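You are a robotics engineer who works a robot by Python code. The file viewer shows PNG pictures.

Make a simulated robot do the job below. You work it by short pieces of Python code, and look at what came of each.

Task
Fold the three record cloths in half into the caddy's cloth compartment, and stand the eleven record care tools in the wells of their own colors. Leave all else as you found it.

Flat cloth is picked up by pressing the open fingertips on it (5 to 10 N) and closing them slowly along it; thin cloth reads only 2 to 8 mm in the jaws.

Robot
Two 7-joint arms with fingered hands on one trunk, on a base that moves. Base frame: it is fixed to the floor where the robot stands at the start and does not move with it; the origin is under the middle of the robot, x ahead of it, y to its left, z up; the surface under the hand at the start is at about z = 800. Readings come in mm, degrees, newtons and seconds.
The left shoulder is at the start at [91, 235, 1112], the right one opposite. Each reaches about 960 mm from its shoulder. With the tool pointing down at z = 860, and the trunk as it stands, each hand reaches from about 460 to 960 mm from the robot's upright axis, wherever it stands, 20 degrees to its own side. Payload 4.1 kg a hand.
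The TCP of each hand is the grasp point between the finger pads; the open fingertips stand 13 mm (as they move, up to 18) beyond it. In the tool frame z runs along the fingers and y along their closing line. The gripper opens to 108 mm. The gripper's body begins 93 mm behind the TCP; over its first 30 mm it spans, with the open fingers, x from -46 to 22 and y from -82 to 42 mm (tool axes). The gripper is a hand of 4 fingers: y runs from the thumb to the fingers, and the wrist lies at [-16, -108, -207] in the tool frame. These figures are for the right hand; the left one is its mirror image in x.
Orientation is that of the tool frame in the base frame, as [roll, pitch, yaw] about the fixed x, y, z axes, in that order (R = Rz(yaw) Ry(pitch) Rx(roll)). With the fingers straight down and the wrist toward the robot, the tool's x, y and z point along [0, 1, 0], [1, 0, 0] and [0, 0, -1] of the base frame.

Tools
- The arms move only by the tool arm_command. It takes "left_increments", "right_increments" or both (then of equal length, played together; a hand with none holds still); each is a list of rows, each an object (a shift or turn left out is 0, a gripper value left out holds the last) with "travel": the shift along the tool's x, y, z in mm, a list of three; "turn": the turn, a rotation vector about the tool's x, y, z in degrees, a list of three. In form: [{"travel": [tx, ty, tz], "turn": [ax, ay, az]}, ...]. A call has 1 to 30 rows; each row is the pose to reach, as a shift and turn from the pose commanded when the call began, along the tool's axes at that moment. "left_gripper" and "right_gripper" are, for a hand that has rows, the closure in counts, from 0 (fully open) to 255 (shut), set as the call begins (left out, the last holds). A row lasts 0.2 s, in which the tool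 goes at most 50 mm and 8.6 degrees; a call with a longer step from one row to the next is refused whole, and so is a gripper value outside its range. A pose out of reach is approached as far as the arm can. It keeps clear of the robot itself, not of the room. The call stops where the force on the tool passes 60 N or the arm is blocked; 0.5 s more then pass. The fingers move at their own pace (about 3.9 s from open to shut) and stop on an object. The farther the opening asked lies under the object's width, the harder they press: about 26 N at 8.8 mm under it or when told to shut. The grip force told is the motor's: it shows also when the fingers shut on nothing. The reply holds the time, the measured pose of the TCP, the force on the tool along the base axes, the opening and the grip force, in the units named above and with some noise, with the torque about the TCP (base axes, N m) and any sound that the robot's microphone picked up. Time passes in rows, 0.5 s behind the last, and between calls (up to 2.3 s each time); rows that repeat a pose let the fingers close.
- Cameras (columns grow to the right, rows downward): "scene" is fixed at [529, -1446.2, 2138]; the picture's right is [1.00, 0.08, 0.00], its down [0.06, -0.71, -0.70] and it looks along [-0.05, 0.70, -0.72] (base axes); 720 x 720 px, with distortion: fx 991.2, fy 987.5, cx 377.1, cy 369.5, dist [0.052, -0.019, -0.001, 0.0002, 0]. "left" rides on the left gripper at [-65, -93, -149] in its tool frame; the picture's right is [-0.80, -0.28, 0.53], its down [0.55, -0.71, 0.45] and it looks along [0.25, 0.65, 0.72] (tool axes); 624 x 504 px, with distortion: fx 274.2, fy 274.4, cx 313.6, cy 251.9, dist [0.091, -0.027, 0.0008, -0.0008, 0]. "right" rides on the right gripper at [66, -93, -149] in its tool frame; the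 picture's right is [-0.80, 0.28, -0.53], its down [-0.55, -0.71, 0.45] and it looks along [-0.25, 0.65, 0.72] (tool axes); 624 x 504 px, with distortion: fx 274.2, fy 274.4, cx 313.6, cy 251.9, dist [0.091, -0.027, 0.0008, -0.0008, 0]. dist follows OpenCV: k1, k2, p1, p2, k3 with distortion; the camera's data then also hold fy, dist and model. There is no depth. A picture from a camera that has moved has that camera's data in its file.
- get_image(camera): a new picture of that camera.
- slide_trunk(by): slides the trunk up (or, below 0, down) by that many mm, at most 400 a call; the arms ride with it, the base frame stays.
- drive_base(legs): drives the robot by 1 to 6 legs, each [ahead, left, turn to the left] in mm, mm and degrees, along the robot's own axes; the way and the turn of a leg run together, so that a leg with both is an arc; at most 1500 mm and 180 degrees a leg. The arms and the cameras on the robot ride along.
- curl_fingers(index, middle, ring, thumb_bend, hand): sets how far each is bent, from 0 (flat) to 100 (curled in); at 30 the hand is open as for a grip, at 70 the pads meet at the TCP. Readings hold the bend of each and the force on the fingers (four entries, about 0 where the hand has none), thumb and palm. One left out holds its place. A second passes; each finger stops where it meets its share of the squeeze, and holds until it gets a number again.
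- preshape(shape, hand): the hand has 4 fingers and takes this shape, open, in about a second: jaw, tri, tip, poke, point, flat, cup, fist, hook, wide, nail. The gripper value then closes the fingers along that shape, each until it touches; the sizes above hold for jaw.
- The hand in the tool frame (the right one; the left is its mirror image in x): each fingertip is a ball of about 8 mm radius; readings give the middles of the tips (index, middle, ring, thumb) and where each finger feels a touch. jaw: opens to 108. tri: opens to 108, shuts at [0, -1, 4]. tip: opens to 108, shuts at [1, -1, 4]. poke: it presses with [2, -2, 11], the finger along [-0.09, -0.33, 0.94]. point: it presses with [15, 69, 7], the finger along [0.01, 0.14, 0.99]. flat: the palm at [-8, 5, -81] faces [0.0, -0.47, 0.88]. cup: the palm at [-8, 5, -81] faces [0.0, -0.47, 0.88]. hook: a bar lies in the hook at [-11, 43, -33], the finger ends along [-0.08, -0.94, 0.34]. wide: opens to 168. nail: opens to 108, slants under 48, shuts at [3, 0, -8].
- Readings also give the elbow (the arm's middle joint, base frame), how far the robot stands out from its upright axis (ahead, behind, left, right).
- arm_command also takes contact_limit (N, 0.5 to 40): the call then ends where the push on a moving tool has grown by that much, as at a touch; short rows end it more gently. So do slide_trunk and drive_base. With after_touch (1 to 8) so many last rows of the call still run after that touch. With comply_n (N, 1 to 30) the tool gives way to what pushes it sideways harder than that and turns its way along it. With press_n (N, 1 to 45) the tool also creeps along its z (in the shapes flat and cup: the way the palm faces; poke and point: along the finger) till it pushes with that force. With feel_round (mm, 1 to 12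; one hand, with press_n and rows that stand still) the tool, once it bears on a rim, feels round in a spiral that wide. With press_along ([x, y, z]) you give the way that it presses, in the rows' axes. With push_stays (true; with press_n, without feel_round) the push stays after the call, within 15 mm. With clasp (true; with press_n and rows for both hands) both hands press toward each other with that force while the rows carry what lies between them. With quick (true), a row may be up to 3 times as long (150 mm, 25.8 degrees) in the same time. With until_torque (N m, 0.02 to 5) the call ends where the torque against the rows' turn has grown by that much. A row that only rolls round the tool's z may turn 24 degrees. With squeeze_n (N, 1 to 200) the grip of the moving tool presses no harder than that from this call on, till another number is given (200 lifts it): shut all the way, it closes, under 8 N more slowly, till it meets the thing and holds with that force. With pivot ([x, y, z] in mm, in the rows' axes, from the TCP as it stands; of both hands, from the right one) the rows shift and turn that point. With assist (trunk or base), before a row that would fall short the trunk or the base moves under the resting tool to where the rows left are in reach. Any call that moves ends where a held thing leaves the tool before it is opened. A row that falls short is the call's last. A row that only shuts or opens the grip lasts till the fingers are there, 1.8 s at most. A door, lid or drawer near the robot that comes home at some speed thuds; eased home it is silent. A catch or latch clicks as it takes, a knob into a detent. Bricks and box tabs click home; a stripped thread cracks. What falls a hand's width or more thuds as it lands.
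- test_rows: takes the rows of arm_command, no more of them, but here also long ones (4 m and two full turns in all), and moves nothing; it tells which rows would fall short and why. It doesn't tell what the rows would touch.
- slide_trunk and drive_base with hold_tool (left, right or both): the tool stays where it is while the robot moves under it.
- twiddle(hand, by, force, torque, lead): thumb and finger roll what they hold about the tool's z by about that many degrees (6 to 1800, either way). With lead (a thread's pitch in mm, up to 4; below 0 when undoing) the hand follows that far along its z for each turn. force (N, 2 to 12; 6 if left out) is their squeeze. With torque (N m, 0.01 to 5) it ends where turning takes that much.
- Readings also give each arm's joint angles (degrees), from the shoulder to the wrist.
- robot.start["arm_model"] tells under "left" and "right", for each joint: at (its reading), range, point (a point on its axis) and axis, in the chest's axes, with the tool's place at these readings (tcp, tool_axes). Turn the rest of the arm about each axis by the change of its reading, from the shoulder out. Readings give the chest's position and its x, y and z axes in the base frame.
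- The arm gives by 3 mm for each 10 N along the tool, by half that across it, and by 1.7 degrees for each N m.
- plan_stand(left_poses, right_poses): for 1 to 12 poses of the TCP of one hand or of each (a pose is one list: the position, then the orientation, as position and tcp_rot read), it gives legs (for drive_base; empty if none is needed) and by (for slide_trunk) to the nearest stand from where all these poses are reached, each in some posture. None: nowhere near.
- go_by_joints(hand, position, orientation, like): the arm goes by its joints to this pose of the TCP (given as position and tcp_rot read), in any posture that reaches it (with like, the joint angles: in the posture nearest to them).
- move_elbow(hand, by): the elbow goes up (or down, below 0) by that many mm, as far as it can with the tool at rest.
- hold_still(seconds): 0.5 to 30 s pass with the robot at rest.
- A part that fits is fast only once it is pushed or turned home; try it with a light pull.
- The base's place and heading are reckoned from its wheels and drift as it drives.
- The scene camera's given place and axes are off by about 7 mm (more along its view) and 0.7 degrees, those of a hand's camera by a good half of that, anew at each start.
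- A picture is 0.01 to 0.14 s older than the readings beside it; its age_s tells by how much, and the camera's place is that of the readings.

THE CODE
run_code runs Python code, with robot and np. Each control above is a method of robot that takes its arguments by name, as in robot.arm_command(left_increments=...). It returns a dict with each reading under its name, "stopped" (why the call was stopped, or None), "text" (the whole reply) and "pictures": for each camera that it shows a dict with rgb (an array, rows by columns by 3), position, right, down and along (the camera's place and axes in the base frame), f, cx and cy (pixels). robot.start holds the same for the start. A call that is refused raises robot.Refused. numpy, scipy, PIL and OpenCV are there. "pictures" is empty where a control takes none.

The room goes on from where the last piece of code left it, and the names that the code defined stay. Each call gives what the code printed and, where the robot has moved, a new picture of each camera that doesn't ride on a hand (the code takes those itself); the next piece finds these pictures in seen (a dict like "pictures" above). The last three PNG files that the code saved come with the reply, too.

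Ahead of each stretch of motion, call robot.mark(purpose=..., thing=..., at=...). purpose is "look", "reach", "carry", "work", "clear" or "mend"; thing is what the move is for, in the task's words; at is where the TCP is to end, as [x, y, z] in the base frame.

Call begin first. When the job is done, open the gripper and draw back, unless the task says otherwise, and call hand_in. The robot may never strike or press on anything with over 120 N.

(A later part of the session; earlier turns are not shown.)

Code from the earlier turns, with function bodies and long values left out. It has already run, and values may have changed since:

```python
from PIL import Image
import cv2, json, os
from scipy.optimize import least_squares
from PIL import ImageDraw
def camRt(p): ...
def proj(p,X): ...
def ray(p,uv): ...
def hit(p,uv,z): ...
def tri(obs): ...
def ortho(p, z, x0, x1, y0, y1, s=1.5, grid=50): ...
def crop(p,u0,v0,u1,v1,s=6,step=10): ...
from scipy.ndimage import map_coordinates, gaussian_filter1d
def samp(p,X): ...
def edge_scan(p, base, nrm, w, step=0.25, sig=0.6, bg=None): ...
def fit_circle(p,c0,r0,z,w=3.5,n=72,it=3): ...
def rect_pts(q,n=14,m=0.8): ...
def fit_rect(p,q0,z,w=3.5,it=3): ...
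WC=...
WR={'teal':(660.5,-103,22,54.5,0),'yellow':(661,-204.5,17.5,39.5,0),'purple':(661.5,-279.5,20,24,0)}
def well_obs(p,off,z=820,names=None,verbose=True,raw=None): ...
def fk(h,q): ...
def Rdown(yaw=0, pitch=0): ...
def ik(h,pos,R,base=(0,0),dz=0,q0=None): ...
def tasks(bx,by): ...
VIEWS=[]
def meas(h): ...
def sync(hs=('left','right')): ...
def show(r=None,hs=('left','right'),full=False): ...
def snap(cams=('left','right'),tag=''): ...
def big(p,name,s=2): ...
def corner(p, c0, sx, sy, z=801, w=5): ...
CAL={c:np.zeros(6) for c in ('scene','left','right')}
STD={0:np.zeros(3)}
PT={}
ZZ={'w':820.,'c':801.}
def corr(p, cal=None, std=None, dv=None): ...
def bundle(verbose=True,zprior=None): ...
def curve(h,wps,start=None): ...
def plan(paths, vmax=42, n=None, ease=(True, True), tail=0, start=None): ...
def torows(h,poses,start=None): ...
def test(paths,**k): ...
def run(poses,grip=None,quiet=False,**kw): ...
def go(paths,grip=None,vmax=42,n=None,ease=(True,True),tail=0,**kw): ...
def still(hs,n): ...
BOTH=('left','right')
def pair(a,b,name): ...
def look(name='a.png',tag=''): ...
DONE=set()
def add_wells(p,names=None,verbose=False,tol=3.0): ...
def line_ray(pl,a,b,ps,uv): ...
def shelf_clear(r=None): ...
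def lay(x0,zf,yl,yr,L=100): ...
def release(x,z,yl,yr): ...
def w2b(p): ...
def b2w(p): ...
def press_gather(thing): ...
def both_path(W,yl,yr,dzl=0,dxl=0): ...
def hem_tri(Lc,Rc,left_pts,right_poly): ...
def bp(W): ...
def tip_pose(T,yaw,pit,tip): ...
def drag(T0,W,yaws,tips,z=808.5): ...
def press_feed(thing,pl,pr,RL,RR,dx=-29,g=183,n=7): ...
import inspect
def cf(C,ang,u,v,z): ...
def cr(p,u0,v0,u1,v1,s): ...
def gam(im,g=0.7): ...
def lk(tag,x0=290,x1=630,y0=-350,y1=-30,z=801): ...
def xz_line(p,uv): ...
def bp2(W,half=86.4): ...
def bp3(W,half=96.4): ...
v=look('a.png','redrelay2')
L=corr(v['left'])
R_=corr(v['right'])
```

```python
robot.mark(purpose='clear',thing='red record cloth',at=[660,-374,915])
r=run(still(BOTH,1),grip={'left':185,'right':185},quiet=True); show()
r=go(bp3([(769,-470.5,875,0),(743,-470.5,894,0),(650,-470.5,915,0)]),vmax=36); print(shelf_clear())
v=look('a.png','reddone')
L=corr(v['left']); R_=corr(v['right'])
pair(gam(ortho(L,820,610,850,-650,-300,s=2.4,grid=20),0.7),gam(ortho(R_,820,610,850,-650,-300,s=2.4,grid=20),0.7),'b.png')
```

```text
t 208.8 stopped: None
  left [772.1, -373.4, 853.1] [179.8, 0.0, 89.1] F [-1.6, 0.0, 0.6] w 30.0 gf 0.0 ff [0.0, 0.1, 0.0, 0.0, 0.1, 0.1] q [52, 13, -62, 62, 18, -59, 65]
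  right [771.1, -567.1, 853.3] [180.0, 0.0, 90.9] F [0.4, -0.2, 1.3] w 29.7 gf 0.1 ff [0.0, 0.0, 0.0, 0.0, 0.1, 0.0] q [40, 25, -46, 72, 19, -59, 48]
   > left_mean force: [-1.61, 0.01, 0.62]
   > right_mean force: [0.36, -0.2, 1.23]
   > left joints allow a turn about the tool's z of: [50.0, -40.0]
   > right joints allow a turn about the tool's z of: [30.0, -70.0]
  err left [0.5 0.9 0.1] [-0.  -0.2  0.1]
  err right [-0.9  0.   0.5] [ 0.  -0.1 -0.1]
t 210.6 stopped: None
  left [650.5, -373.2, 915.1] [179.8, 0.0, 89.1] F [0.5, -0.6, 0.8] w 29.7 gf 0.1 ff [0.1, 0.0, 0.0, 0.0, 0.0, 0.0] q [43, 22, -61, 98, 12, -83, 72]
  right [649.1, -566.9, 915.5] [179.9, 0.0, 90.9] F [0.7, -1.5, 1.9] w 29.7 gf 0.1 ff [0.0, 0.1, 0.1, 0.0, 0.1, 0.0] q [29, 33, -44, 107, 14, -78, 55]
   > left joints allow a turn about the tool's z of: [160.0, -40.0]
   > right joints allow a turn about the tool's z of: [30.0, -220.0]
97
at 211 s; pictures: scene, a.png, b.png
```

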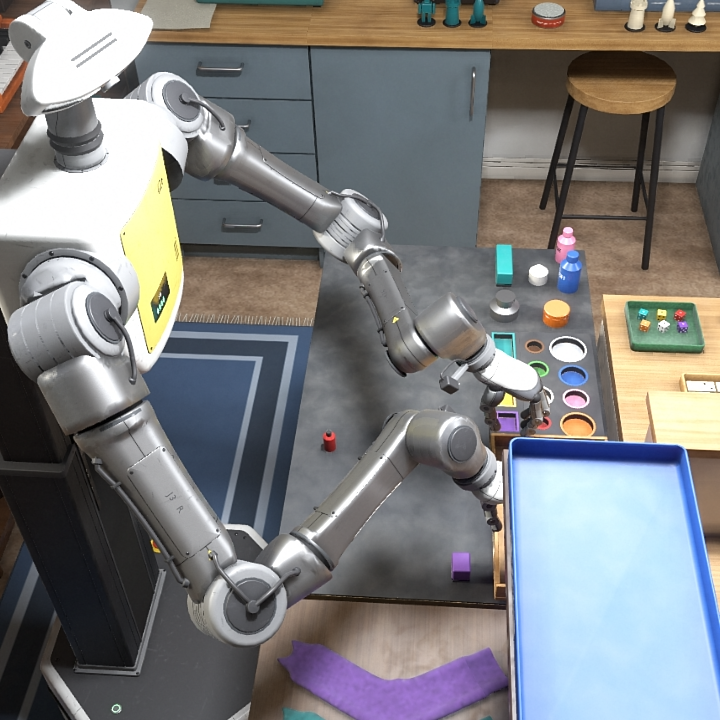

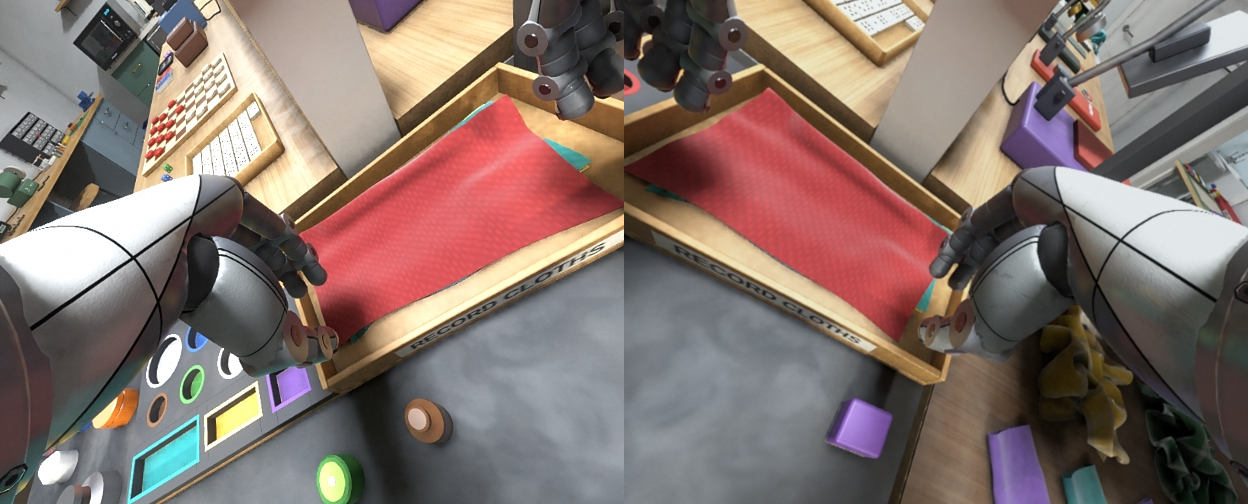

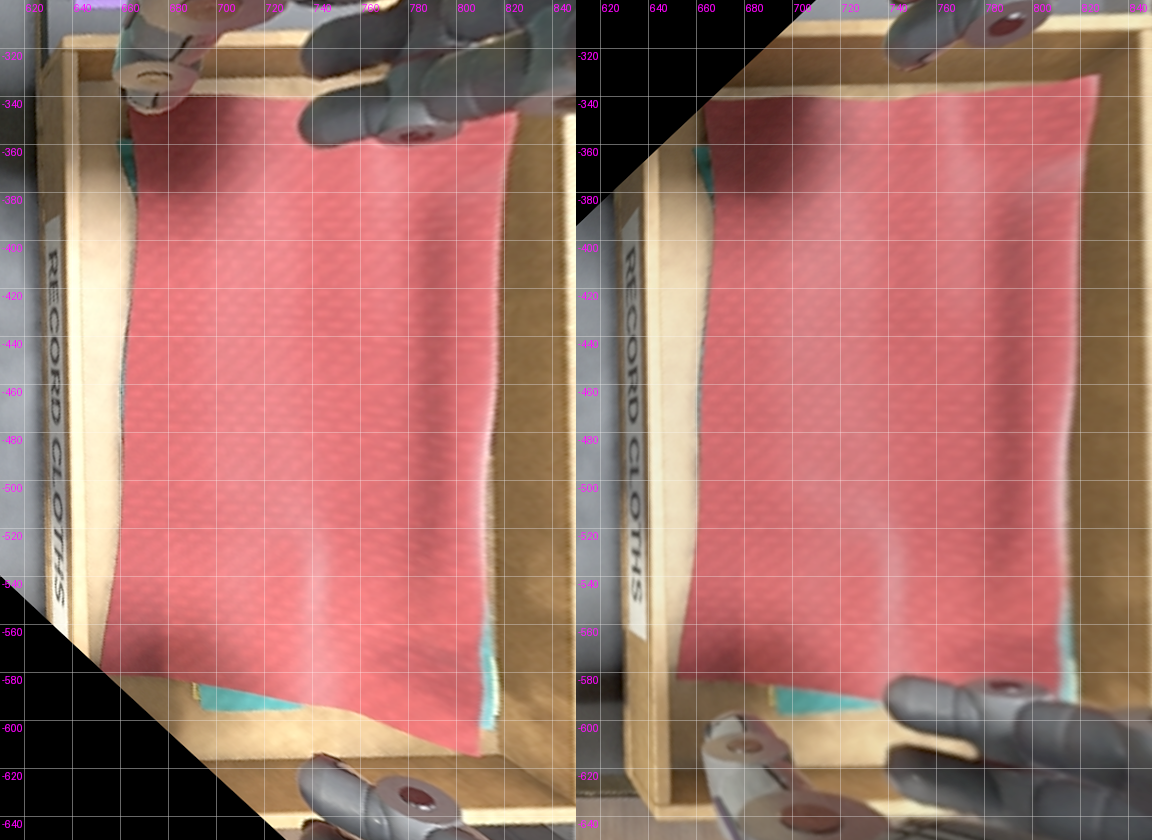

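```python
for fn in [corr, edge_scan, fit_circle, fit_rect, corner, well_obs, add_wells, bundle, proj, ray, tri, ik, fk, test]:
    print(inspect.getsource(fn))
print(CAL,STD,ZZ); print(PT); print(WC,WR,DONE)
for p in VIEWS: print(p['i'],p['cam'],p['stand'],p['tag'],len(p['obs']),np.round(p['position']),end=' | ')
```

```text
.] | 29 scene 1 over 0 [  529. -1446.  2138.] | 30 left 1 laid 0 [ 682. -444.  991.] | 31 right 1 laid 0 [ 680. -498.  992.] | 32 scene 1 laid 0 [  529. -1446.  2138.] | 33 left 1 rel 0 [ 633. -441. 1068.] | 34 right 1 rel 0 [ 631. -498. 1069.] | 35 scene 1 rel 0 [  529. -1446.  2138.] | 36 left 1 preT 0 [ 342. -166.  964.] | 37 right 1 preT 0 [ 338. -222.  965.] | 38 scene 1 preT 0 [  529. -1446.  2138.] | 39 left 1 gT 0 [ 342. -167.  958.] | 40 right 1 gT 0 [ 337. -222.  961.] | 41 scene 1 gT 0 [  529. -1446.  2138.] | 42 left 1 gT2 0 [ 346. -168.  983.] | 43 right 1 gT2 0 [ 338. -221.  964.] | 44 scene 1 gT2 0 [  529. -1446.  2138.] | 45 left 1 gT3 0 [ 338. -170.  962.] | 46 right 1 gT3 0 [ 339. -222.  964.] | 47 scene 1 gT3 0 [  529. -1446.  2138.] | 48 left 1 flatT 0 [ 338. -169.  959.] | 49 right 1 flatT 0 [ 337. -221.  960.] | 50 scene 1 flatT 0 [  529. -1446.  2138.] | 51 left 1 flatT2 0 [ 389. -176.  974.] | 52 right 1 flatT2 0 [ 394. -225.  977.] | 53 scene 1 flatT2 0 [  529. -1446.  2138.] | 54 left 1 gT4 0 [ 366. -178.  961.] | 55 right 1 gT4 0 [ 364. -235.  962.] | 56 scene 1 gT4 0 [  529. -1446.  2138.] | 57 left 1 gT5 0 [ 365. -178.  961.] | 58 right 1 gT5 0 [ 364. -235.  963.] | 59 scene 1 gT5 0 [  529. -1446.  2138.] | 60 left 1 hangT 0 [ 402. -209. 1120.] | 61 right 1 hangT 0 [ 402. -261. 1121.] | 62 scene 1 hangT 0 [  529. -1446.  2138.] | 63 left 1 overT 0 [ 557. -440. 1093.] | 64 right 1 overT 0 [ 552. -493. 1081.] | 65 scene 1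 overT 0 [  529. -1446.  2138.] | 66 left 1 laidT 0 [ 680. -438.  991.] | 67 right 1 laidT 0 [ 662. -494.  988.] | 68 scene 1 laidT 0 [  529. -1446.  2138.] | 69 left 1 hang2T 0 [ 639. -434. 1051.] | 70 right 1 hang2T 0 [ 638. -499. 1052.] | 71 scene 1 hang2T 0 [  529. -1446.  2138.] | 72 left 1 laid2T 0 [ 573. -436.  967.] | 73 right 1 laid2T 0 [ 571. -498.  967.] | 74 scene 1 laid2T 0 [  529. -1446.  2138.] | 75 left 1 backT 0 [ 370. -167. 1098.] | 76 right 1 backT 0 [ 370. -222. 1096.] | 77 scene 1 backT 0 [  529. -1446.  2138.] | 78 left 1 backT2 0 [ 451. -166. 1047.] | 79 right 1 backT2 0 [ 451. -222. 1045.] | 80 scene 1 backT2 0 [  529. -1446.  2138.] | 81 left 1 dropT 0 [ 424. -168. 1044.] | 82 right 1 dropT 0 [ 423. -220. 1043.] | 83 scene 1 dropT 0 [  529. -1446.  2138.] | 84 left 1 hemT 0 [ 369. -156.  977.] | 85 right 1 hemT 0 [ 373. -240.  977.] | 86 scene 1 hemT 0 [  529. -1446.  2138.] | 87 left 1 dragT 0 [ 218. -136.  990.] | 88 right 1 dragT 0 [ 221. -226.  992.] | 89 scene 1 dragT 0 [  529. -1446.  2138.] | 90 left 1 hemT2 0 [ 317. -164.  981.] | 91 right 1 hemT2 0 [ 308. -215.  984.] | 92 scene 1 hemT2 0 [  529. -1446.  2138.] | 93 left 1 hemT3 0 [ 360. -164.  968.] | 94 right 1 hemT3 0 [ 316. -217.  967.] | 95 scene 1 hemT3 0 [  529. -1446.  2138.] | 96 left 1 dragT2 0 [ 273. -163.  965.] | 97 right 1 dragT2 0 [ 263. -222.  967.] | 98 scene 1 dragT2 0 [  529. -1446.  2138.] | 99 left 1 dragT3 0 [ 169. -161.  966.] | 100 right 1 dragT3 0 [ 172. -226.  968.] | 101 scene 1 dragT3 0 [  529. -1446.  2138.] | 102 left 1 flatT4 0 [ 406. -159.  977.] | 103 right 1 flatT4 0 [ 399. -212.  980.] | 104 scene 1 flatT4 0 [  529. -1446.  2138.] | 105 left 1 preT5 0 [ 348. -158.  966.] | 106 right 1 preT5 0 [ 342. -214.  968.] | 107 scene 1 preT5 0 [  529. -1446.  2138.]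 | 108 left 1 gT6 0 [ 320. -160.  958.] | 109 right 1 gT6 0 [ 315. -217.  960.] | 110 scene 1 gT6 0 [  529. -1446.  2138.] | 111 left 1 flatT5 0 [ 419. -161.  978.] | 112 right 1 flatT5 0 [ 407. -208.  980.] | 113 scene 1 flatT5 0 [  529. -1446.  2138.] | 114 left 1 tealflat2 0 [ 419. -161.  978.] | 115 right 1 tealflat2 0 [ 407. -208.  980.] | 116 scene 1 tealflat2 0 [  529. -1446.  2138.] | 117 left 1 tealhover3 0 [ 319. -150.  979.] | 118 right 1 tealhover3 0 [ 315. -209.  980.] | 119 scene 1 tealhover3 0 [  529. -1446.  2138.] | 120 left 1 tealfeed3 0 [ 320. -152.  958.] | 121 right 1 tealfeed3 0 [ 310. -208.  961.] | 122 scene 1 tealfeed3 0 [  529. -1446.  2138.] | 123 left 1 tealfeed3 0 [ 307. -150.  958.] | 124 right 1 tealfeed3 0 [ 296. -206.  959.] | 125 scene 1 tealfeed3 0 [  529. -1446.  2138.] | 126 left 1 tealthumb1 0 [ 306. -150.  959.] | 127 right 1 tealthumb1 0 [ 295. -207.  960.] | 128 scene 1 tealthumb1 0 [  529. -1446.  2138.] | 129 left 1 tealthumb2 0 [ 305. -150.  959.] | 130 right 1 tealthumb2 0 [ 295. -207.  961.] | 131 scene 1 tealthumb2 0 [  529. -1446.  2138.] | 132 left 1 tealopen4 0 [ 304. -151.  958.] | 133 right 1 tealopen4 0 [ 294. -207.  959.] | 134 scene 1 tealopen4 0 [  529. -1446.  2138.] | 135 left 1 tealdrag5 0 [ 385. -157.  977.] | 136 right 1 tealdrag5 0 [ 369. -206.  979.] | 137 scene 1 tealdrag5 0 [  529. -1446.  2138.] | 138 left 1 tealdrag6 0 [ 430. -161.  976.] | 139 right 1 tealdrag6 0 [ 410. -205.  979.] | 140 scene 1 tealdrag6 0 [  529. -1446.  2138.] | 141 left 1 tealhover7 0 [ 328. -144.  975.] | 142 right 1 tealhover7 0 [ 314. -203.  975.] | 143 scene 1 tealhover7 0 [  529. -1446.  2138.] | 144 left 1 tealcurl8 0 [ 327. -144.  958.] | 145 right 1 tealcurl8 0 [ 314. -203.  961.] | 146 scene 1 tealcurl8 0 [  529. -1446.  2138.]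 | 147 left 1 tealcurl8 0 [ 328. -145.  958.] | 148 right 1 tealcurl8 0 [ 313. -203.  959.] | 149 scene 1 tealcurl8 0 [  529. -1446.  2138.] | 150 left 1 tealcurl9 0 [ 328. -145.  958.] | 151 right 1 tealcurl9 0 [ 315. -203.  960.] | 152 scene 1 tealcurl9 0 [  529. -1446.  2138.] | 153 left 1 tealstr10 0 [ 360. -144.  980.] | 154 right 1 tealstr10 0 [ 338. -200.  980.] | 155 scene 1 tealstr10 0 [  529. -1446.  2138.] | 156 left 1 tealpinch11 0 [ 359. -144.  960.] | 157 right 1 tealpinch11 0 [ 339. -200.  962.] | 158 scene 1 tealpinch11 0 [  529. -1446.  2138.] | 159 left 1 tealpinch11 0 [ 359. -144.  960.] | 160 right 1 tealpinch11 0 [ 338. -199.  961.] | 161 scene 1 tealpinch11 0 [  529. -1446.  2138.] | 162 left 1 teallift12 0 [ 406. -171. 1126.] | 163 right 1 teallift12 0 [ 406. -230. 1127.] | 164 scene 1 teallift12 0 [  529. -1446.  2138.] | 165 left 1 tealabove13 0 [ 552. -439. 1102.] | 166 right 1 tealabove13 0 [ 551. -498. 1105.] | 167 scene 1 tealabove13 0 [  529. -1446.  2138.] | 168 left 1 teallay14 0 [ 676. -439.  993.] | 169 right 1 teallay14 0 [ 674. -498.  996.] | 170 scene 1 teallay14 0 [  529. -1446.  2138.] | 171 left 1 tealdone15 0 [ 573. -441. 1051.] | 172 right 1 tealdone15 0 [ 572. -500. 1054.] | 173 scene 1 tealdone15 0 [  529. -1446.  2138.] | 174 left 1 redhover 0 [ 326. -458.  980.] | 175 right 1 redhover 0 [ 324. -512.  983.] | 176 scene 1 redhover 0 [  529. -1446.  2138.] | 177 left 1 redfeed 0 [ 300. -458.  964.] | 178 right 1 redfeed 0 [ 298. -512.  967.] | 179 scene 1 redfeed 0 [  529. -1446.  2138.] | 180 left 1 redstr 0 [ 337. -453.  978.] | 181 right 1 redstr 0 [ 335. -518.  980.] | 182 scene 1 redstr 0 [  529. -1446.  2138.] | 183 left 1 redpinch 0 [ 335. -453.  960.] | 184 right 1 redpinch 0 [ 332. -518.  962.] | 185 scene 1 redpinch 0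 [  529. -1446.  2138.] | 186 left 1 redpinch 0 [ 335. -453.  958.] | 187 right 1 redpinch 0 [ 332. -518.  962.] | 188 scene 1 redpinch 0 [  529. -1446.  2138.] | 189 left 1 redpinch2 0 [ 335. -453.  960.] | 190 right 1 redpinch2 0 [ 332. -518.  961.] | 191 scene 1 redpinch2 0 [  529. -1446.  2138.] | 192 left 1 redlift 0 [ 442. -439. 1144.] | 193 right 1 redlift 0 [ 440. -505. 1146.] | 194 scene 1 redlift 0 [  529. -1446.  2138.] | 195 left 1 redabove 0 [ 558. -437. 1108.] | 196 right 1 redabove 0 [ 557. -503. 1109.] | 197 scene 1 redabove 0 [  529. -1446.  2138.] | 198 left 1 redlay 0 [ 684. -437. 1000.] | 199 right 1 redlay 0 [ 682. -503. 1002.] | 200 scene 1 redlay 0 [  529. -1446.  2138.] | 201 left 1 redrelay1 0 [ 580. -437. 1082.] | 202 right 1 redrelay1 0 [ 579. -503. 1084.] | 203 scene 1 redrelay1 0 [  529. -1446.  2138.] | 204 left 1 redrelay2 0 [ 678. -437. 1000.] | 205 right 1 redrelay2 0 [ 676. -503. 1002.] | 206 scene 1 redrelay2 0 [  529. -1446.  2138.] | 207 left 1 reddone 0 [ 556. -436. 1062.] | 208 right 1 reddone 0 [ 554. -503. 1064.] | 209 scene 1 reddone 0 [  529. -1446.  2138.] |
at 211 s; pictures: none, as the robot has not moved
```

```python
for p in VIEWS:
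    for k in list(p['obs']):
        if k.startswith('w_'): p['obs']['wo'+k[1:]]=p['obs'].pop(k)
for k in list(PT):
    if k.startswith('w_'): PT['wo'+k[1:]]=PT[k].copy()
def wells_in(p,prior,w=3.5):
    q=corr(p); out={}
    for k in WC:
        f=fit_circle(q,prior['w_'+k][:2],WC[k][2]-0.3,ZZ['w'],w=w)
        if f is not None and f[2]<0.4 and abs(f[1]-WC[k][2]+0.3)<1: out[k]=f[0]
    for k in WR:
        q0=np.array(WR[k],float); q0[:2]=prior['w_'+k][:2]; f=fit_rect(q,q0,ZZ['w'],w=w)
        if f is not None and f[1]<0.4 and np.abs(f[0][2:4]-q0[2:4]).max()<1.2: out[k]=f[0][[0,1,4]]*[1,1,57.3]
    return out
prior={k:x+[3,-1,0] for k,x in PT.items() if k.startswith('w_')}
for i in (38,86,116,164,191,209):
    o=wells_in(VIEWS[i],prior); print(i,{k:np.round(c[:2]-PT['wo_'+k][:2],1).tolist() for k,c in o.items()},[round(c[2],1) for c in o.values() if len(c)>2])
```

```text
38 {'brown': [4.7, -1.3], 'green': [5.3, -1.1], 'white': [6.2, -1.1], 'silver': [4.7, -0.5], 'blue': [5.4, -0.2], 'pink': [6.2, -0.1], 'teal': [4.9, -2.5], 'yellow': [6.1, -1.6]} [np.float64(0.9), np.float64(1.2)]
86 {'brown': [4.7, -1.2], 'green': [5.3, -1.1], 'white': [6.2, -1.0], 'silver': [4.7, -0.7], 'blue': [5.4, -0.2], 'pink': [6.2, -0.1], 'orange': [6.8, -0.0], 'teal': [4.9, -2.4], 'yellow': [6.1, -1.5]} [np.float64(0.8), np.float64(1.2)]
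116 {'brown': [4.6, -1.3], 'green': [5.3, -1.1], 'white': [6.2, -1.1], 'silver': [4.7, -0.6], 'blue': [5.4, -0.2], 'pink': [6.2, -0.1], 'teal': [4.9, -2.5], 'yellow': [6.1, -1.6]} [np.float64(0.8), np.float64(1.2)]
164 {'brown': [4.7, -1.3], 'green': [5.3, -1.1], 'white': [6.2, -1.1], 'silver': [4.7, -0.5], 'blue': [5.4, -0.2], 'pink': [6.2, -0.1], 'teal': [4.9, -1.9], 'yellow': [6.1, -1.6]} [np.float64(0.8), np.float64(1.2)]
191 {'brown': [4.7, -1.3], 'green': [5.3, -1.1], 'white': [6.2, -1.1], 'silver': [4.7, -0.5], 'blue': [5.3, -0.2], 'pink': [6.2, -0.1], 'orange': [6.7, -0.3], 'yellow': [6.1, -1.6]} [np.float64(1.2)]
209 {'brown': [4.6, -1.3], 'green': [5.4, -1.0], 'silver': [4.7, -0.6], 'blue': [5.3, -0.2], 'pink': [6.2, -0.1], 'orange': [6.7, -0.2], 'purple': [1.7, -1.2]} [np.float64(2.6)]
at 211 s; pictures: none, as the robot has not moved
```

```python
o=wells_in(VIEWS[86],prior)
A=np.array([PT['wo_'+k][:2] for k in o]); B=np.array([o[k][:2] for k in o])
def rigid(q,P): 
    c,s=np.cos(np.radians(q[2])),np.sin(np.radians(q[2])); return (P-[700,-200])@np.array([[c,s],[-s,c]])+[700,-200]+q[:2]
s=least_squares(lambda q:(rigid(q,A)-B).ravel(),[0,0,0.]); RG=s.x; print(RG,np.round(s.fun,2))
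for k in list(WC)+list(WR): PT['w_'+k]=np.r_[rigid(RG,PT['wo_'+k][:2]),ZZ['w']]
for k in WR: WR[k]=WR[k][:4]+(np.radians(0.9),)
sel=[86,191,60,61,75,76,78,79,114,115,117,118,138,139,162,163,165,168,171,192,195,201,207,69,72]
for i in sel: add_wells(VIEWS[i],tol=3.5)
```

```text
[ 5.97818776 -1.26377209  0.70839046] [-0.1   0.1   0.04  0.   -0.08 -0.08 -0.05  0.29  0.12 -0.09  0.02 -0.18
  0.18 -0.27 -0.1   0.54 -0.02 -0.31]
scene hemT [('brown', [0.1, -0.1]), ('green', [-0.0, -0.0]), ('white', [0.1, 0.0]), ('red', [-0.2, 0.4]), ('silver', [0.0, -0.3]), ('blue', [-0.1, 0.1]), ('pink', [-0.0, 0.2]), ('yellow', [0.0, 0.3]), ('purple', [-0.3, 0.6])]
scene redpinch2 [('brown', [0.1, -0.1]), ('green', [-0.0, -0.0]), ('white', [0.1, 0.0]), ('red', [-0.2, 0.3]), ('silver', [0.0, -0.2]), ('blue', [-0.1, 0.1]), ('pink', [-0.0, 0.2]), ('yellow', [0.0, 0.3]), ('purple', [-0.3, 0.4])]
left hangT [('green', [0.2, -0.6]), ('white', [0.2, -0.5]), ('red', [0.2, -0.6]), ('blue', [0.5, -0.5]), ('pink', [0.3, -0.6]), ('orange', [0.3, -0.7]), ('yellow', [0.2, -0.2]), ('purple', [0.4, -0.5])]
right hangT [('brown', [0.2, -0.2]), ('green', [0.1, -0.3]), ('white', [0.1, -0.4]), ('red', [0.1, -0.2]), ('silver', [0.1, -0.3]), ('blue', [0.3, -0.4]), ('pink', [0.0, -0.2]), ('orange', [0.0, -0.3])]
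left backT [('green', [0.3, -0.4]), ('white', [0.1, -0.5]), ('red', [0.5, -0.6]), ('silver', [0.3, -0.0]), ('blue', [0.4, -0.4]), ('pink', [0.4, -0.5]), ('orange', [0.5, -0.9]), ('yellow', [0.3, -0.3]), ('purple', [0.2, -0.6])]
right backT [('brown', [0.2, 0.1]), ('green', [-0.1, -0.0]), ('white', [-0.1, -0.0]), ('red', [-0.2, -0.1]), ('silver', [0.0, -0.0]), ('blue', [-0.0, -0.1]), ('pink', [-0.3, 0.2]), ('orange', [-0.4, -0.1]), ('teal', [0.0, 0.2]), ('yellow', [-0.1, 0.1])]
left backT2 [('green', [0.3, -0.7]), ('white', [0.4, -0.9]), ('red', [0.5, -1.1]), ('blue', [0.4, -0.8]), ('pink', [0.3, -0.8]), ('orange', [0.4, -1.2]), ('yellow', [0.3, -0.6]), ('purple', [0.2, -0.9])]
right backT2 [('brown', [-0.1, -0.1]), ('green', [-0.3, -0.3]), ('white', [-0.2, -0.3]), ('silver', [-0.1, -0.3]), ('blue', [-0.3, -0.3]), ('pink', [-0.4, -0.4]), ('yellow', [-0.2, -0.2])]
left tealflat2 [('green', [-0.6, -0.7]), ('white', [-0.7, -0.8]), ('red', [-0.4, -0.6]), ('silver', [-0.8, -0.9]), ('blue', [-0.8, -0.9]), ('pink', [-0.8, -0.6]), ('yellow', [-0.5, -0.5]), ('purple', [-0.6, -0.5])]
right tealflat2 [('brown', [-1.4, -0.4]), ('green', [-1.9, -0.2]), ('white', [-2.1, 0.0]), ('red', [-2.0, 0.5]), ('blue', [-2.3, -0.3]), ('pink', [-2.6, 0.0]), ('orange', [-2.6, 0.4]), ('yellow', [-1.8, 0.1])]
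left tealhover3 [('brown', [0.7, -0.4]), ('white', [0.4, -0.8]), ('red', [0.5, -0.9]), ('blue', [0.5, -0.8]), ('pink', [0.2, -0.8]), ('orange', [0.6, -0.8]), ('yellow', [0.0, -0.5]), ('purple', [0.4, -0.7])]
right tealhover3 [('green', [-0.1, -0.7]), ('white', [-0.2, -0.9]), ('yellow', [-0.2, -0.6]), ('purple', [-0.2, -0.6])]
left tealdrag6 [('green', [-0.7, -0.8]), ('white', [-0.7, -0.7]), ('red', [-0.5, -0.7]), ('silver', [-0.8, -1.1]), ('blue', [-0.8, -0.9]), ('pink', [-1.1, -0.8]), ('yellow', [-0.7, -0.5]), ('purple', [-0.6, -0.5])]
right tealdrag6 [('brown', [-0.8, -0.4]), ('green', [-1.1, -0.3]), ('white', [-1.4, -0.2]), ('blue', [-1.5, -0.3]), ('pink', [-1.7, -0.2]), ('orange', [-1.8, 0.1]), ('yellow', [-1.1, 0.1])]
left teallift12 [('green', [0.3, -0.4]), ('white', [0.2, -0.5]), ('red', [0.4, -0.7]), ('blue', [0.2, -0.6]), ('pink', [0.2, -0.5]), ('orange', [0.3, -0.8]), ('yellow', [0.2, -0.4]), ('purple', [0.1, -0.6])]
right teallift12 [('brown', [0.4, -0.1]), ('green', [0.2, -0.1]), ('white', [0.3, -0.3]), ('red', [0.3, -0.2]), ('silver', [0.4, -0.2]), ('blue', [0.4, -0.2]), ('pink', [0.2, -0.4]), ('orange', [0.3, -0.2]), ('teal', [0.3, -0.0]), ('yellow', [0.3, -0.1]), ('purple', [0.1, -0.1])]
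left tealabove13 [('brown', [-0.6, 0.4]), ('green', [-0.7, 0.1]), ('silver', [-0.6, 0.2]), ('yellow', [-0.6, 0.1]), ('purple', [-0.7, -0.2])]
left teallay14 [('pink', [-1.0, -0.3])]
left tealdone15 [('brown', [-1.1, -0.2]), ('green', [-1.2, -0.4]), ('white', [-1.1, -0.7]), ('silver', [-1.2, -0.7]), ('blue', [-1.2, -0.6]), ('yellow', [-1.0, -0.4]), ('purple', [-1.1, -0.6])]
left redlift [('brown', [-0.3, 0.7]), ('teal', [-0.6, 0.7])]
left redabove [('brown', [-0.8, 0.7]), ('green', [-0.8, 0.5]), ('silver', [-0.8, 0.5]), ('teal', [-0.9, 0.6]), ('yellow', [-0.8, 0.4]), ('purple', [-0.8, 0.1])]
left redrelay1 [('brown', [-0.8, 0.8]), ('green', [-0.8, 0.4]), ('white', [-0.7, 0.1]), ('silver', [-0.8, 0.4]), ('blue', [-0.6, 0.4]), ('yellow', [-0.7, 0.4]), ('purple', [-0.8, 0.0])]
left reddone [('brown', [-0.7, 0.6]), ('green', [-0.7, 0.2]), ('teal', [-0.8, 0.5]), ('yellow', [-0.7, 0.3])]
left hang2T []
left laid2T [('green', [0.1, 2.1]), ('white', [0.2, 1.3]), ('red', [0.3, 0.9]), ('pink', [0.8, 1.4])]
at 211 s; pictures: none, as the robot has not moved
```

```python
for i in (114,115,138,139,72,168): VIEWS[i]['obs']={}
import time; t0=time.time()
bundle(zprior=(801,1)); print(time.time()-t0)
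```

```text
0 scene start 10 rms px 0.05 worst wo_yellow 0.09 []
1 left start 7 rms px 0.06 worst c_Y_fr 0.15 [-0.01 -0.    0.02  0.05 -0.19  0.17]
2 right start 13 rms px 0.06 worst c_R_fl 0.16 [-0.01  0.03 -0.01 -0.03  0.17 -0.03]
3 left up 10 rms px 0.12 worst c_Y_fl 0.40 [ 0.   -0.01  0.02 -0.05 -0.06  0.08]
4 right up 14 rms px 0.06 worst c_R_fr 0.16 [ 0.01  0.01 -0.01 -0.04  0.04  0.04]
5 scene up 21 rms px 0.20 worst c_Y_fl 1.09 []
21 left  2 rms px 0.03 worst wo_brown 0.05 [ 0.    0.01  0.    0.02  0.05 -0.  ]
22 right  1 rms px 0.02 worst wo_purple 0.02 [-0.01 -0.01  0.01  0.05  0.    0.04]
24 left st1 5 rms px 0.03 worst wo_red 0.07 [-0.02 -0.02 -0.   -0.02 -0.15 -0.01]
25 right st1 8 rms px 0.05 worst wo_green 0.10 [ 0.01 -0.01  0.01 -0.04 -0.15 -0.05]
60 left hangT 8 rms px 0.06 worst w_green 0.12 [ 0.02  0.   -0.   -0.13  0.03 -0.02]
61 right hangT 8 rms px 0.03 worst w_blue 0.08 [ 0.01  0.01 -0.   -0.09 -0.01  0.02]
75 left backT 9 rms px 0.05 worst w_silver 0.11 [ 0.01  0.   -0.01  0.07  0.02 -0.12]
76 right backT 10 rms px 0.04 worst w_pink 0.12 [ 0.01 -0.03  0.    0.   -0.09  0.01]
78 left backT2 8 rms px 0.03 worst w_pink 0.06 [ 0.02  0.01 -0.   -0.06  0.11 -0.11]
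79 right backT2 7 rms px 0.03 worst w_yellow 0.05 [ 0.01 -0.02 -0.    0.1  -0.03 -0.03]
86 scene hemT 9 rms px 0.06 worst w_purple 0.12 []
117 left tealhover3 8 rms px 0.06 worst w_yellow 0.11 [ 0.01  0.02  0.01 -0.02  0.09  0.1 ]
118 right tealhover3 4 rms px 0.04 worst w_white 0.06 [-0.02  0.01  0.01  0.03  0.16  0.04]
162 left teallift12 8 rms px 0.03 worst w_red 0.06 [ 0.02 -0.   -0.   -0.04  0.04 -0.07]
163 right teallift12 11 rms px 0.04 worst w_orange 0.07 [ 0.02  0.01  0.   -0.07 -0.03 -0.05]
165 left tealabove13 5 rms px 0.02 worst w_green 0.04 [ 0.   -0.   -0.   -0.01  0.04 -0.  ]
171 left tealdone15 7 rms px 0.04 worst w_silver 0.07 [-0.02  0.03 -0.01  0.15  0.19  0.16]
191 scene redpinch2 9 rms px 0.04 worst w_pink 0.08 []
192 left redlift 2 rms px 0.03 worst w_teal 0.04 [-0.01 -0.01  0.    0.02 -0.03 -0.03]
195 left redabove 6 rms px 0.03 worst w_green 0.07 [-0.01 -0.01 -0.    0.05 -0.09 -0.03]
201 left redrelay1 7 rms px 0.04 worst w_silver 0.06 [-0.01 -0.01  0.    0.02 -0.04 -0.05]
207 left reddone 4 rms px 0.04 worst w_green 0.07 [-0.01  0.   -0.    0.04 -0.03 -0.01]
scene [-0.13  0.24 -0.63 -0.74  2.44  1.62] +- [0.1  0.11 0.11 3.78 3.47 3.33]
left [ 0.1   0.03  0.13  0.03 -2.2  -0.28] +- [0.07 0.06 0.06 1.57 1.64 1.44]
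right [ 0.29  0.11  0.16 -2.22  1.66 -1.96] +- [0.09 0.09 0.06 1.58 1.64 1.46]
{'w': np.float64(822.8655098110356), 'c': np.float64(800.984152159275)} [1.1 0.9] {0: array([0., 0., 0.]), 1: array([ 0.10241611, -1.22543936,  0.10438497])}
c_R_fl [ 560.2 -359.1  801. ] [1.9 1.8 0.9]
c_R_fr [ 561.7 -608.4  801. ] [2.  2.  0.9]
c_R_nl [ 308.1 -359.2  801. ] [2.1 2.3 0.9]
c_R_nr [ 309.2 -606.3  801. ] [2.2 2.2 0.9]
c_T_fl [565.  -82.1 801. ] [2.1 2.4 0.9]
c_T_fr [ 552.9 -329.4  801. ] [1.9 1.8 0.9]
c_T_nl [313.1 -68.2 801. ] [2.1 2.5 0.9]
c_T_nr [ 301.8 -315.8  801. ] [2.1 2.3 0.9]
c_Y_fl [556.  211.1 801. ] [1.8 1.9 0.9]
c_Y_fr [558.  -37.7 801. ] [1.8 1.8 0.9]
c_Y_nl [305.6 208.9 801. ] [2.3 2.9 0.9]
c_Y_nr [306.2 -38.1 801. ] [2.1 2.5 0.9]
w_blue [ 781.1 -160.8  822.9] [1.8 1.8 1.1]
w_brown [713.7 -87.9 822.9] [1.8 1.8 1.1]
w_green [ 716.7 -148.   822.9] [1.8 1.8 1.1]
w_orange [ 781.2 -282.9  822.9] [1.9 1.9 1.1]
w_pink [ 782.  -218.8  822.9] [1.9 1.8 1.1]
w_purple [ 659.  -281.   822.9] [1.8 1.8 1.1]
w_red [ 719.  -280.   822.9] [1.9 1.8 1.1]
w_silver [775.8 -91.9 822.9] [1.8 1.8 1.1]
w_teal [ 655.9 -107.1  822.9] [1.8 1.8 1.1]
w_white [ 717.9 -216.   822.9] [1.8 1.8 1.1]
w_yellow [ 657.6 -207.1  822.9] [1.8 1.8 1.1]
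wo_blue [ 775.7 -160.4  822.9] [1.9 1.8 1.1]
wo_brown [709.  -86.9 822.9] [1.8 1.8 1.1]
wo_green [ 711.4 -146.9  822.9] [1.8 1.8 1.1]
wo_orange [ 774.4 -282.5  822.9] [1.9 1.8 1.1]
wo_pink [ 776.  -218.5  822.9] [1.9 1.8 1.1]
wo_purple [ 652.2 -279.3  822.9] [1.8 1.8 1.1]
wo_red [ 712.2 -278.9  822.9] [1.8 1.8 1.1]
wo_silver [771.2 -91.4 822.9] [1.8 1.8 1.1]
wo_teal [ 651.1 -105.4  822.9] [1.8 1.8 1.1]
wo_white [ 711.8 -214.9  822.9] [1.8 1.8 1.1]
wo_yellow [ 651.6 -205.5  822.9] [1.8 1.8 1.1]
6.091112852096558
at 211 s; pictures: none, as the robot has not moved
```

```python
def C(i):
    p=VIEWS[i]; return corr(p,dv=p.get('dv'))
def cropw(i,X,rad,size=300,g=0.8):
    q=C(i); uv=proj(q,np.array(X,float)[None])[0]
    d=np.dot(np.array(X)-q['position'],q['along']); 
    if d<=0 or not(-20<uv[0]<q['rgb'].shape[1]+20 and -20<uv[1]<q['rgb'].shape[0]+20): return None
    h=rad*q['f']/d; s=size/(2*h)
    M=np.array([[s,0,size/2-0.5-s*uv[0]],[0,s,size/2-0.5-s*uv[1]]])
    im=gam(Image.fromarray(cv2.warpAffine(q['rgb'],M,(size,size),flags=cv2.INTER_CUBIC)),g)
    ImageDraw.Draw(im).text((3,3),f"{i} {q['cam']} {q['tag']}",fill=(255,0,255)); return im,M,q
def sheet(ims,n=5):
    ims=[i for i in ims if i is not None]; w,h=ims[0].size; S=Image.new('RGB',(w*min(n,len(ims)),h*((len(ims)+n-1)//n)))
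    for k,im in enumerate(ims): S.paste(im,((k%n)*w,(k//n)*h))
    return S
ims=[]
for i in (0,1,3,6,7,8,21,22,24,192,195,201):
    c=cropw(i,(720,115,830),150,500)
    if c: ims.append(c[0])
sheet(ims[:6],3).save('a.png'); sheet(ims[6:],3).save('b.png')
```

```text
at 211 s; pictures: a.png, b.png
```

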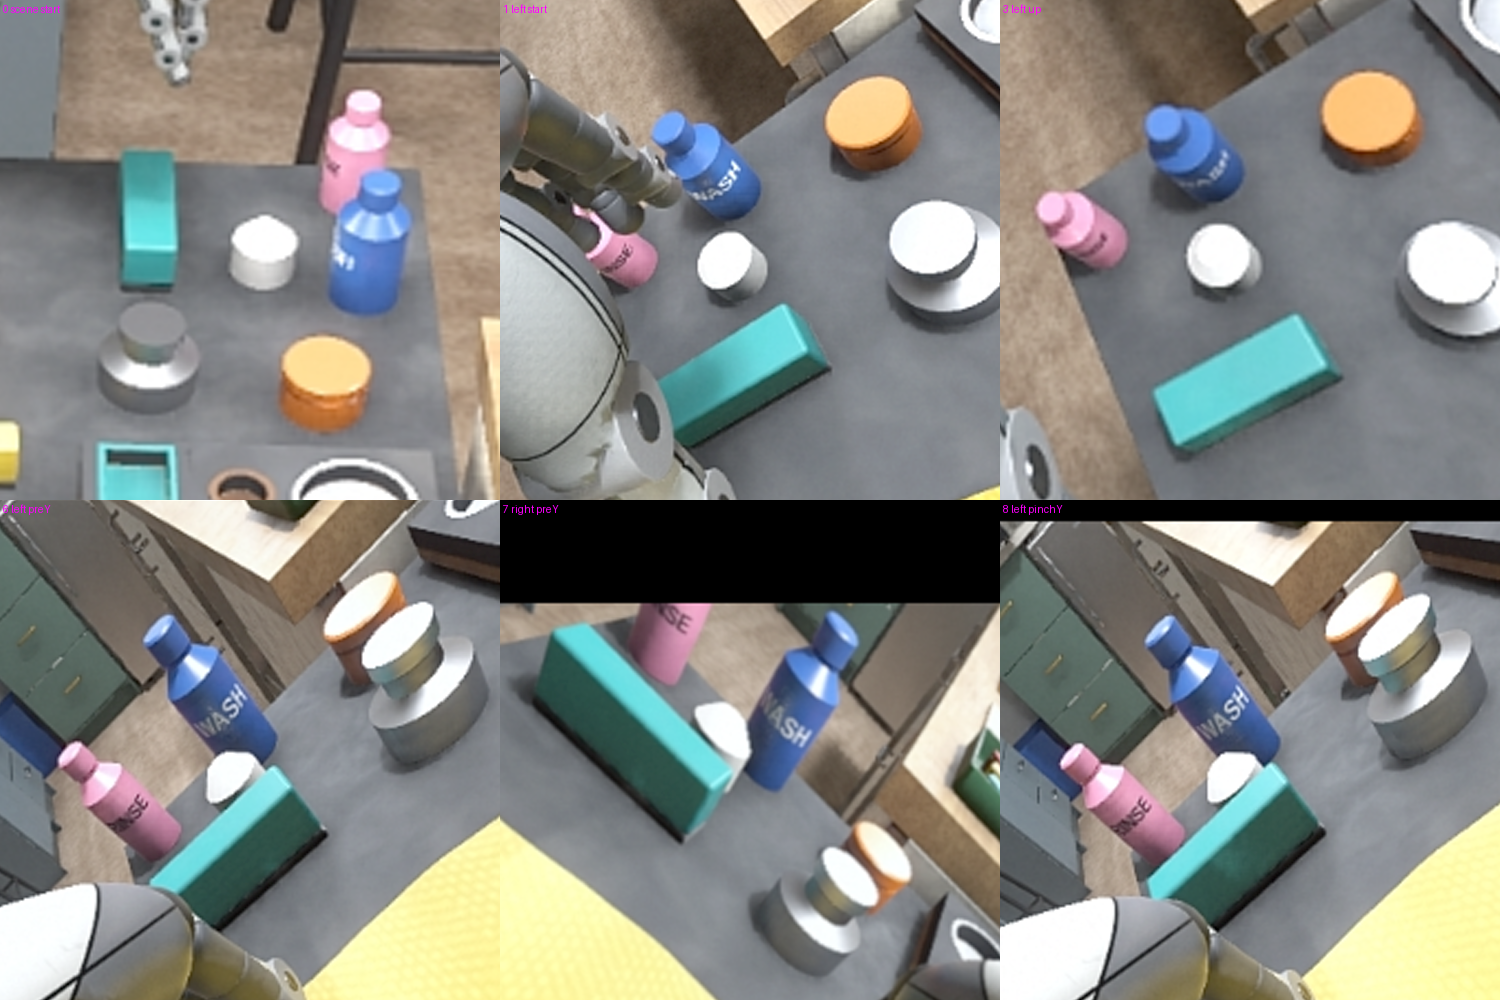

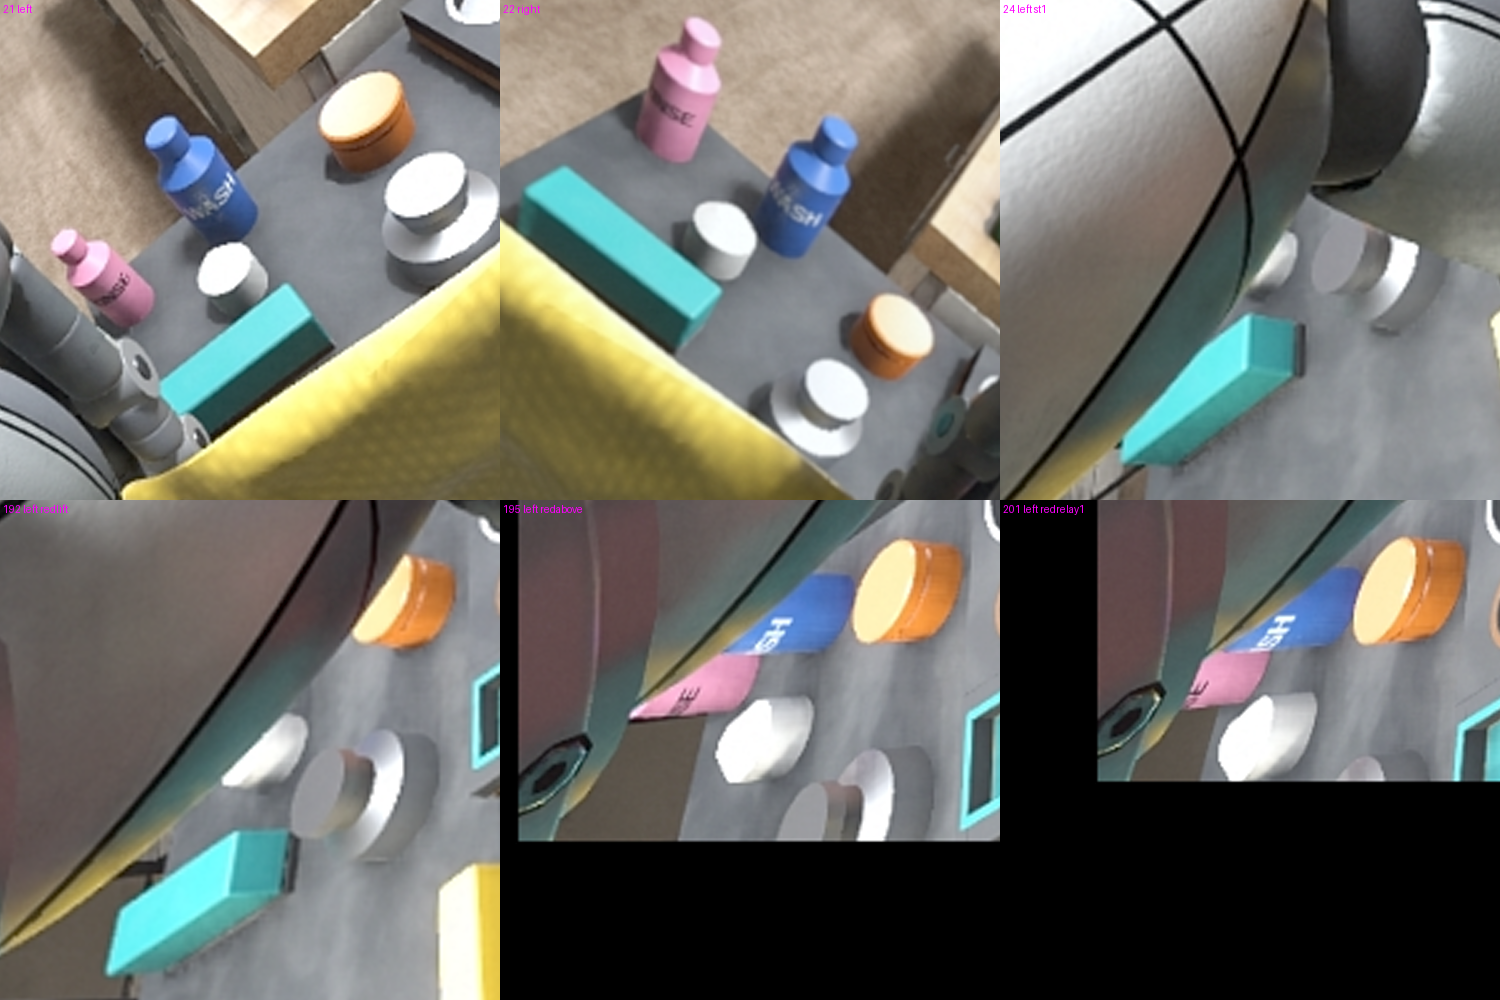

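```python
from scipy.spatial import ConvexHull
from scipy.ndimage import map_coordinates
ANG=np.linspace(0,2*np.pi,64,endpoint=False)
def parts(m):
    if m['kind']=='rev':
        out=[]
        for (ra,za,rb,zb) in m['segs']:
            g=lambda k: m[k] if isinstance(k,str) else k
            out.append(np.vstack([np.c_[m['x']+g(r)*np.cos(ANG),m['y']+g(r)*np.sin(ANG),np.full(64,m['z']+g(z))] for r,z in((ra,za),(rb,zb))]))
        return out
    a=np.radians(m['a']); Rz=np.array([[np.cos(a),-np.sin(a)],[np.sin(a),np.cos(a)]]); P=[]; b=1.5
    for z,ins in ((m['h0'],0),(m['h']-b*0.6,0),(m['h'],b*0.6)):
        for sx in(-1,1):
            for sy in(-1,1):
                for dx,dy in((b*0.6,0),(0,b*0.6)):
                    P.append(np.r_[Rz@[sx*(m['hx']-dx-ins),sy*(m['hy']-dy-ins)]+[m['x'],m['y']],m['z']+z])
    return [np.array(P)]
def contour(m,q,step=1.5):
    Ps=parts(m); U=[proj(q,P) for P in Ps]
    if any((u<-5000).any() for u in U): return []
    R,t=camRt(q); Nn=[((P-t)@R.T) for P in Ps]; Nn=[(c[:,:2]/c[:,2:])*q['f'] for c in Nn]
    H=[ConvexHull(n).vertices for n in Nn]; out=[]
    for k,h in enumerate(H):
        acc=0
        for a,b in zip(h,np.roll(h,-1)):
            L=np.linalg.norm(U[k][b]-U[k][a]); s=acc
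            while s<L:
                tt=s/L; X=Ps[k][a]*(1-tt)+Ps[k][b]*tt; c=(X-t)@R.T; pn=c[:2]/c[2]*q['f']; d=(U[k][b]-U[k][a])/L; n=np.array([d[1],-d[0]])
                pn2=pn+0.6*n
                if all(cv2.pointPolygonTest(Nn[j][H[j]].astype(np.float32),tuple(map(float,pn2)),False)<0 for j in range(len(H)) if j!=k): out.append((k,a,b,tt,n))
                s+=step
            acc=s-L
    return out
def cpts(m,con):
    Ps=parts(m); return np.array([Ps[k][a]*(1-t)+Ps[k][b]*t for k,a,b,t,n in con])
def edges(q,uv,n,w):
    ts=np.arange(-w,w+1e-6,0.2); P=uv[:,None,:]+n[:,None,:]*ts[None,:,None]
    im=q['rgb'].astype(float); c=np.stack([map_coordinates(im[...,k],[P[...,1],P[...,0]],order=1,mode='nearest') for k in range(3)],-1)
    c=gaussian_filter1d(c,2.0,axis=1); g=np.gradient(c,axis=1)/0.2; gl=g.mean(-1,keepdims=True); G=np.sqrt((2.0*(g-gl)**2).sum(-1)+gl[...,0]**2)
    G=G*np.exp(-0.5*(ts/(w*0.9))**2); i=G.argmax(1); ok=(i>0)&(i<len(ts)-1)&(G.max(1)>6)&(uv[:,0]>2)&(uv[:,1]>2)&(uv[:,0]<im.shape[1]-3)&(uv[:,1]<im.shape[0]-3)
    return ts[i],ok
def fit(m,cams,free,ws=(4,3,2,1.6,1.3),prior=None,verbose=True):
    m0=dict(m)
    for w in ws:
        D=[]
        for q in cams:
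            con=contour(m,q)
            if len(con)<5: continue
            uv=proj(q,cpts(m,con)); n=np.array([c[4] for c in con]); t,ok=edges(q,uv,n,w)
            if q.get('mask') is not None: ok&=q['mask'](uv)
            con=[c for c,o in zip(con,ok) if o]
            if con: D.append((q,con,(uv+n*t[:,None])[ok],n[ok]))
        def f(x):
            mm=dict(m); mm.update(zip(free,x))
            return np.concatenate([((proj(q,cpts(mm,con))-u)*n).sum(1) for q,con,u,n in D]+[0.05*(x-np.array([m0[k] for k in free]))])
        s=least_squares(f,[m[k] for k in free],loss='cauchy',f_scale=0.35,max_nfev=8); m.update(zip(free,map(float,s.x)))
    if verbose: print({k:round(m[k],1) for k in free},'med px %.2f'%np.median(np.abs(s.fun)),[len(d[1]) for d in D])
    return m
def overlay(m,idx,rad=None,size=300,g=0.8):
    ims=[]; Ps=np.vstack(parts(m)); X=(Ps.max(0)+Ps.min(0))/2; rad=rad or 0.62*np.linalg.norm(Ps.max(0)-Ps.min(0))+4
    for i in idx:
        c=cropw(i,X,rad,size,g)
        if not c: continue
        im,M,q=c; con=contour(m,q); d=ImageDraw.Draw(im)
        if con:
            for u in proj(q,cpts(m,con))@M[:,:2].T+M[:,2]: d.ellipse([u[0]-0.8,u[1]-0.8,u[0]+0.8,u[1]+0.8],fill=(255,0,255))
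        ims.append(im)
    return ims
def bottle(x,y,r,h1,h2,rn,rc,h): return dict(kind='rev',x=x,y=y,z=800,r=r,h1=h1,h2=h2,rn=rn,rc=rc,h=h,segs=[('r',0,'r','h1'),('r','h1','rn','h2'),('rc','h2','rc','h')])
def cyl(x,y,r,h): return dict(kind='rev',x=x,y=y,z=800,r=r,h=h,segs=[('r',0,'r','h')])
def box(x,y,hx,hy,h,a=0,h0=5): return dict(kind='box',x=x,y=y,z=800,hx=hx,hy=hy,h=h,a=a,h0=h0)
M={}
M['blue']=bottle(790,115,21,72,84,12,11.5,102); M['pink']=bottle(787,205,19,62,72,10,10,90)
M['orange']=cyl(760,16,26,32); M['white']=dict(kind='rev',x=730,y=133,z=800,r=19.5,h1=26,rt=4,h=36,segs=[('r',0,'r','h1'),('r','h1','rt','h')])
M['silver']=dict(kind='rev',x=660,y=30,z=800,r=30,h1=22,rn=17,h2=31,rc=20,h3=44,h=52,segs=[('r',0,'r','h1'),('r','h1','rn','h2'),('rn','h2','rn','h3'),('rc','h3','rc','h')])
M['teal']=box(662,160,16,48,38)
ims=[]
for k in ('blue','pink','orange','white','silver','teal'): ims+=overlay(M[k],(0,1,3,6,7,22),size=250)
sheet(ims,6).save('a.png')
```

```text
at 211 s; pictures: a.png
```

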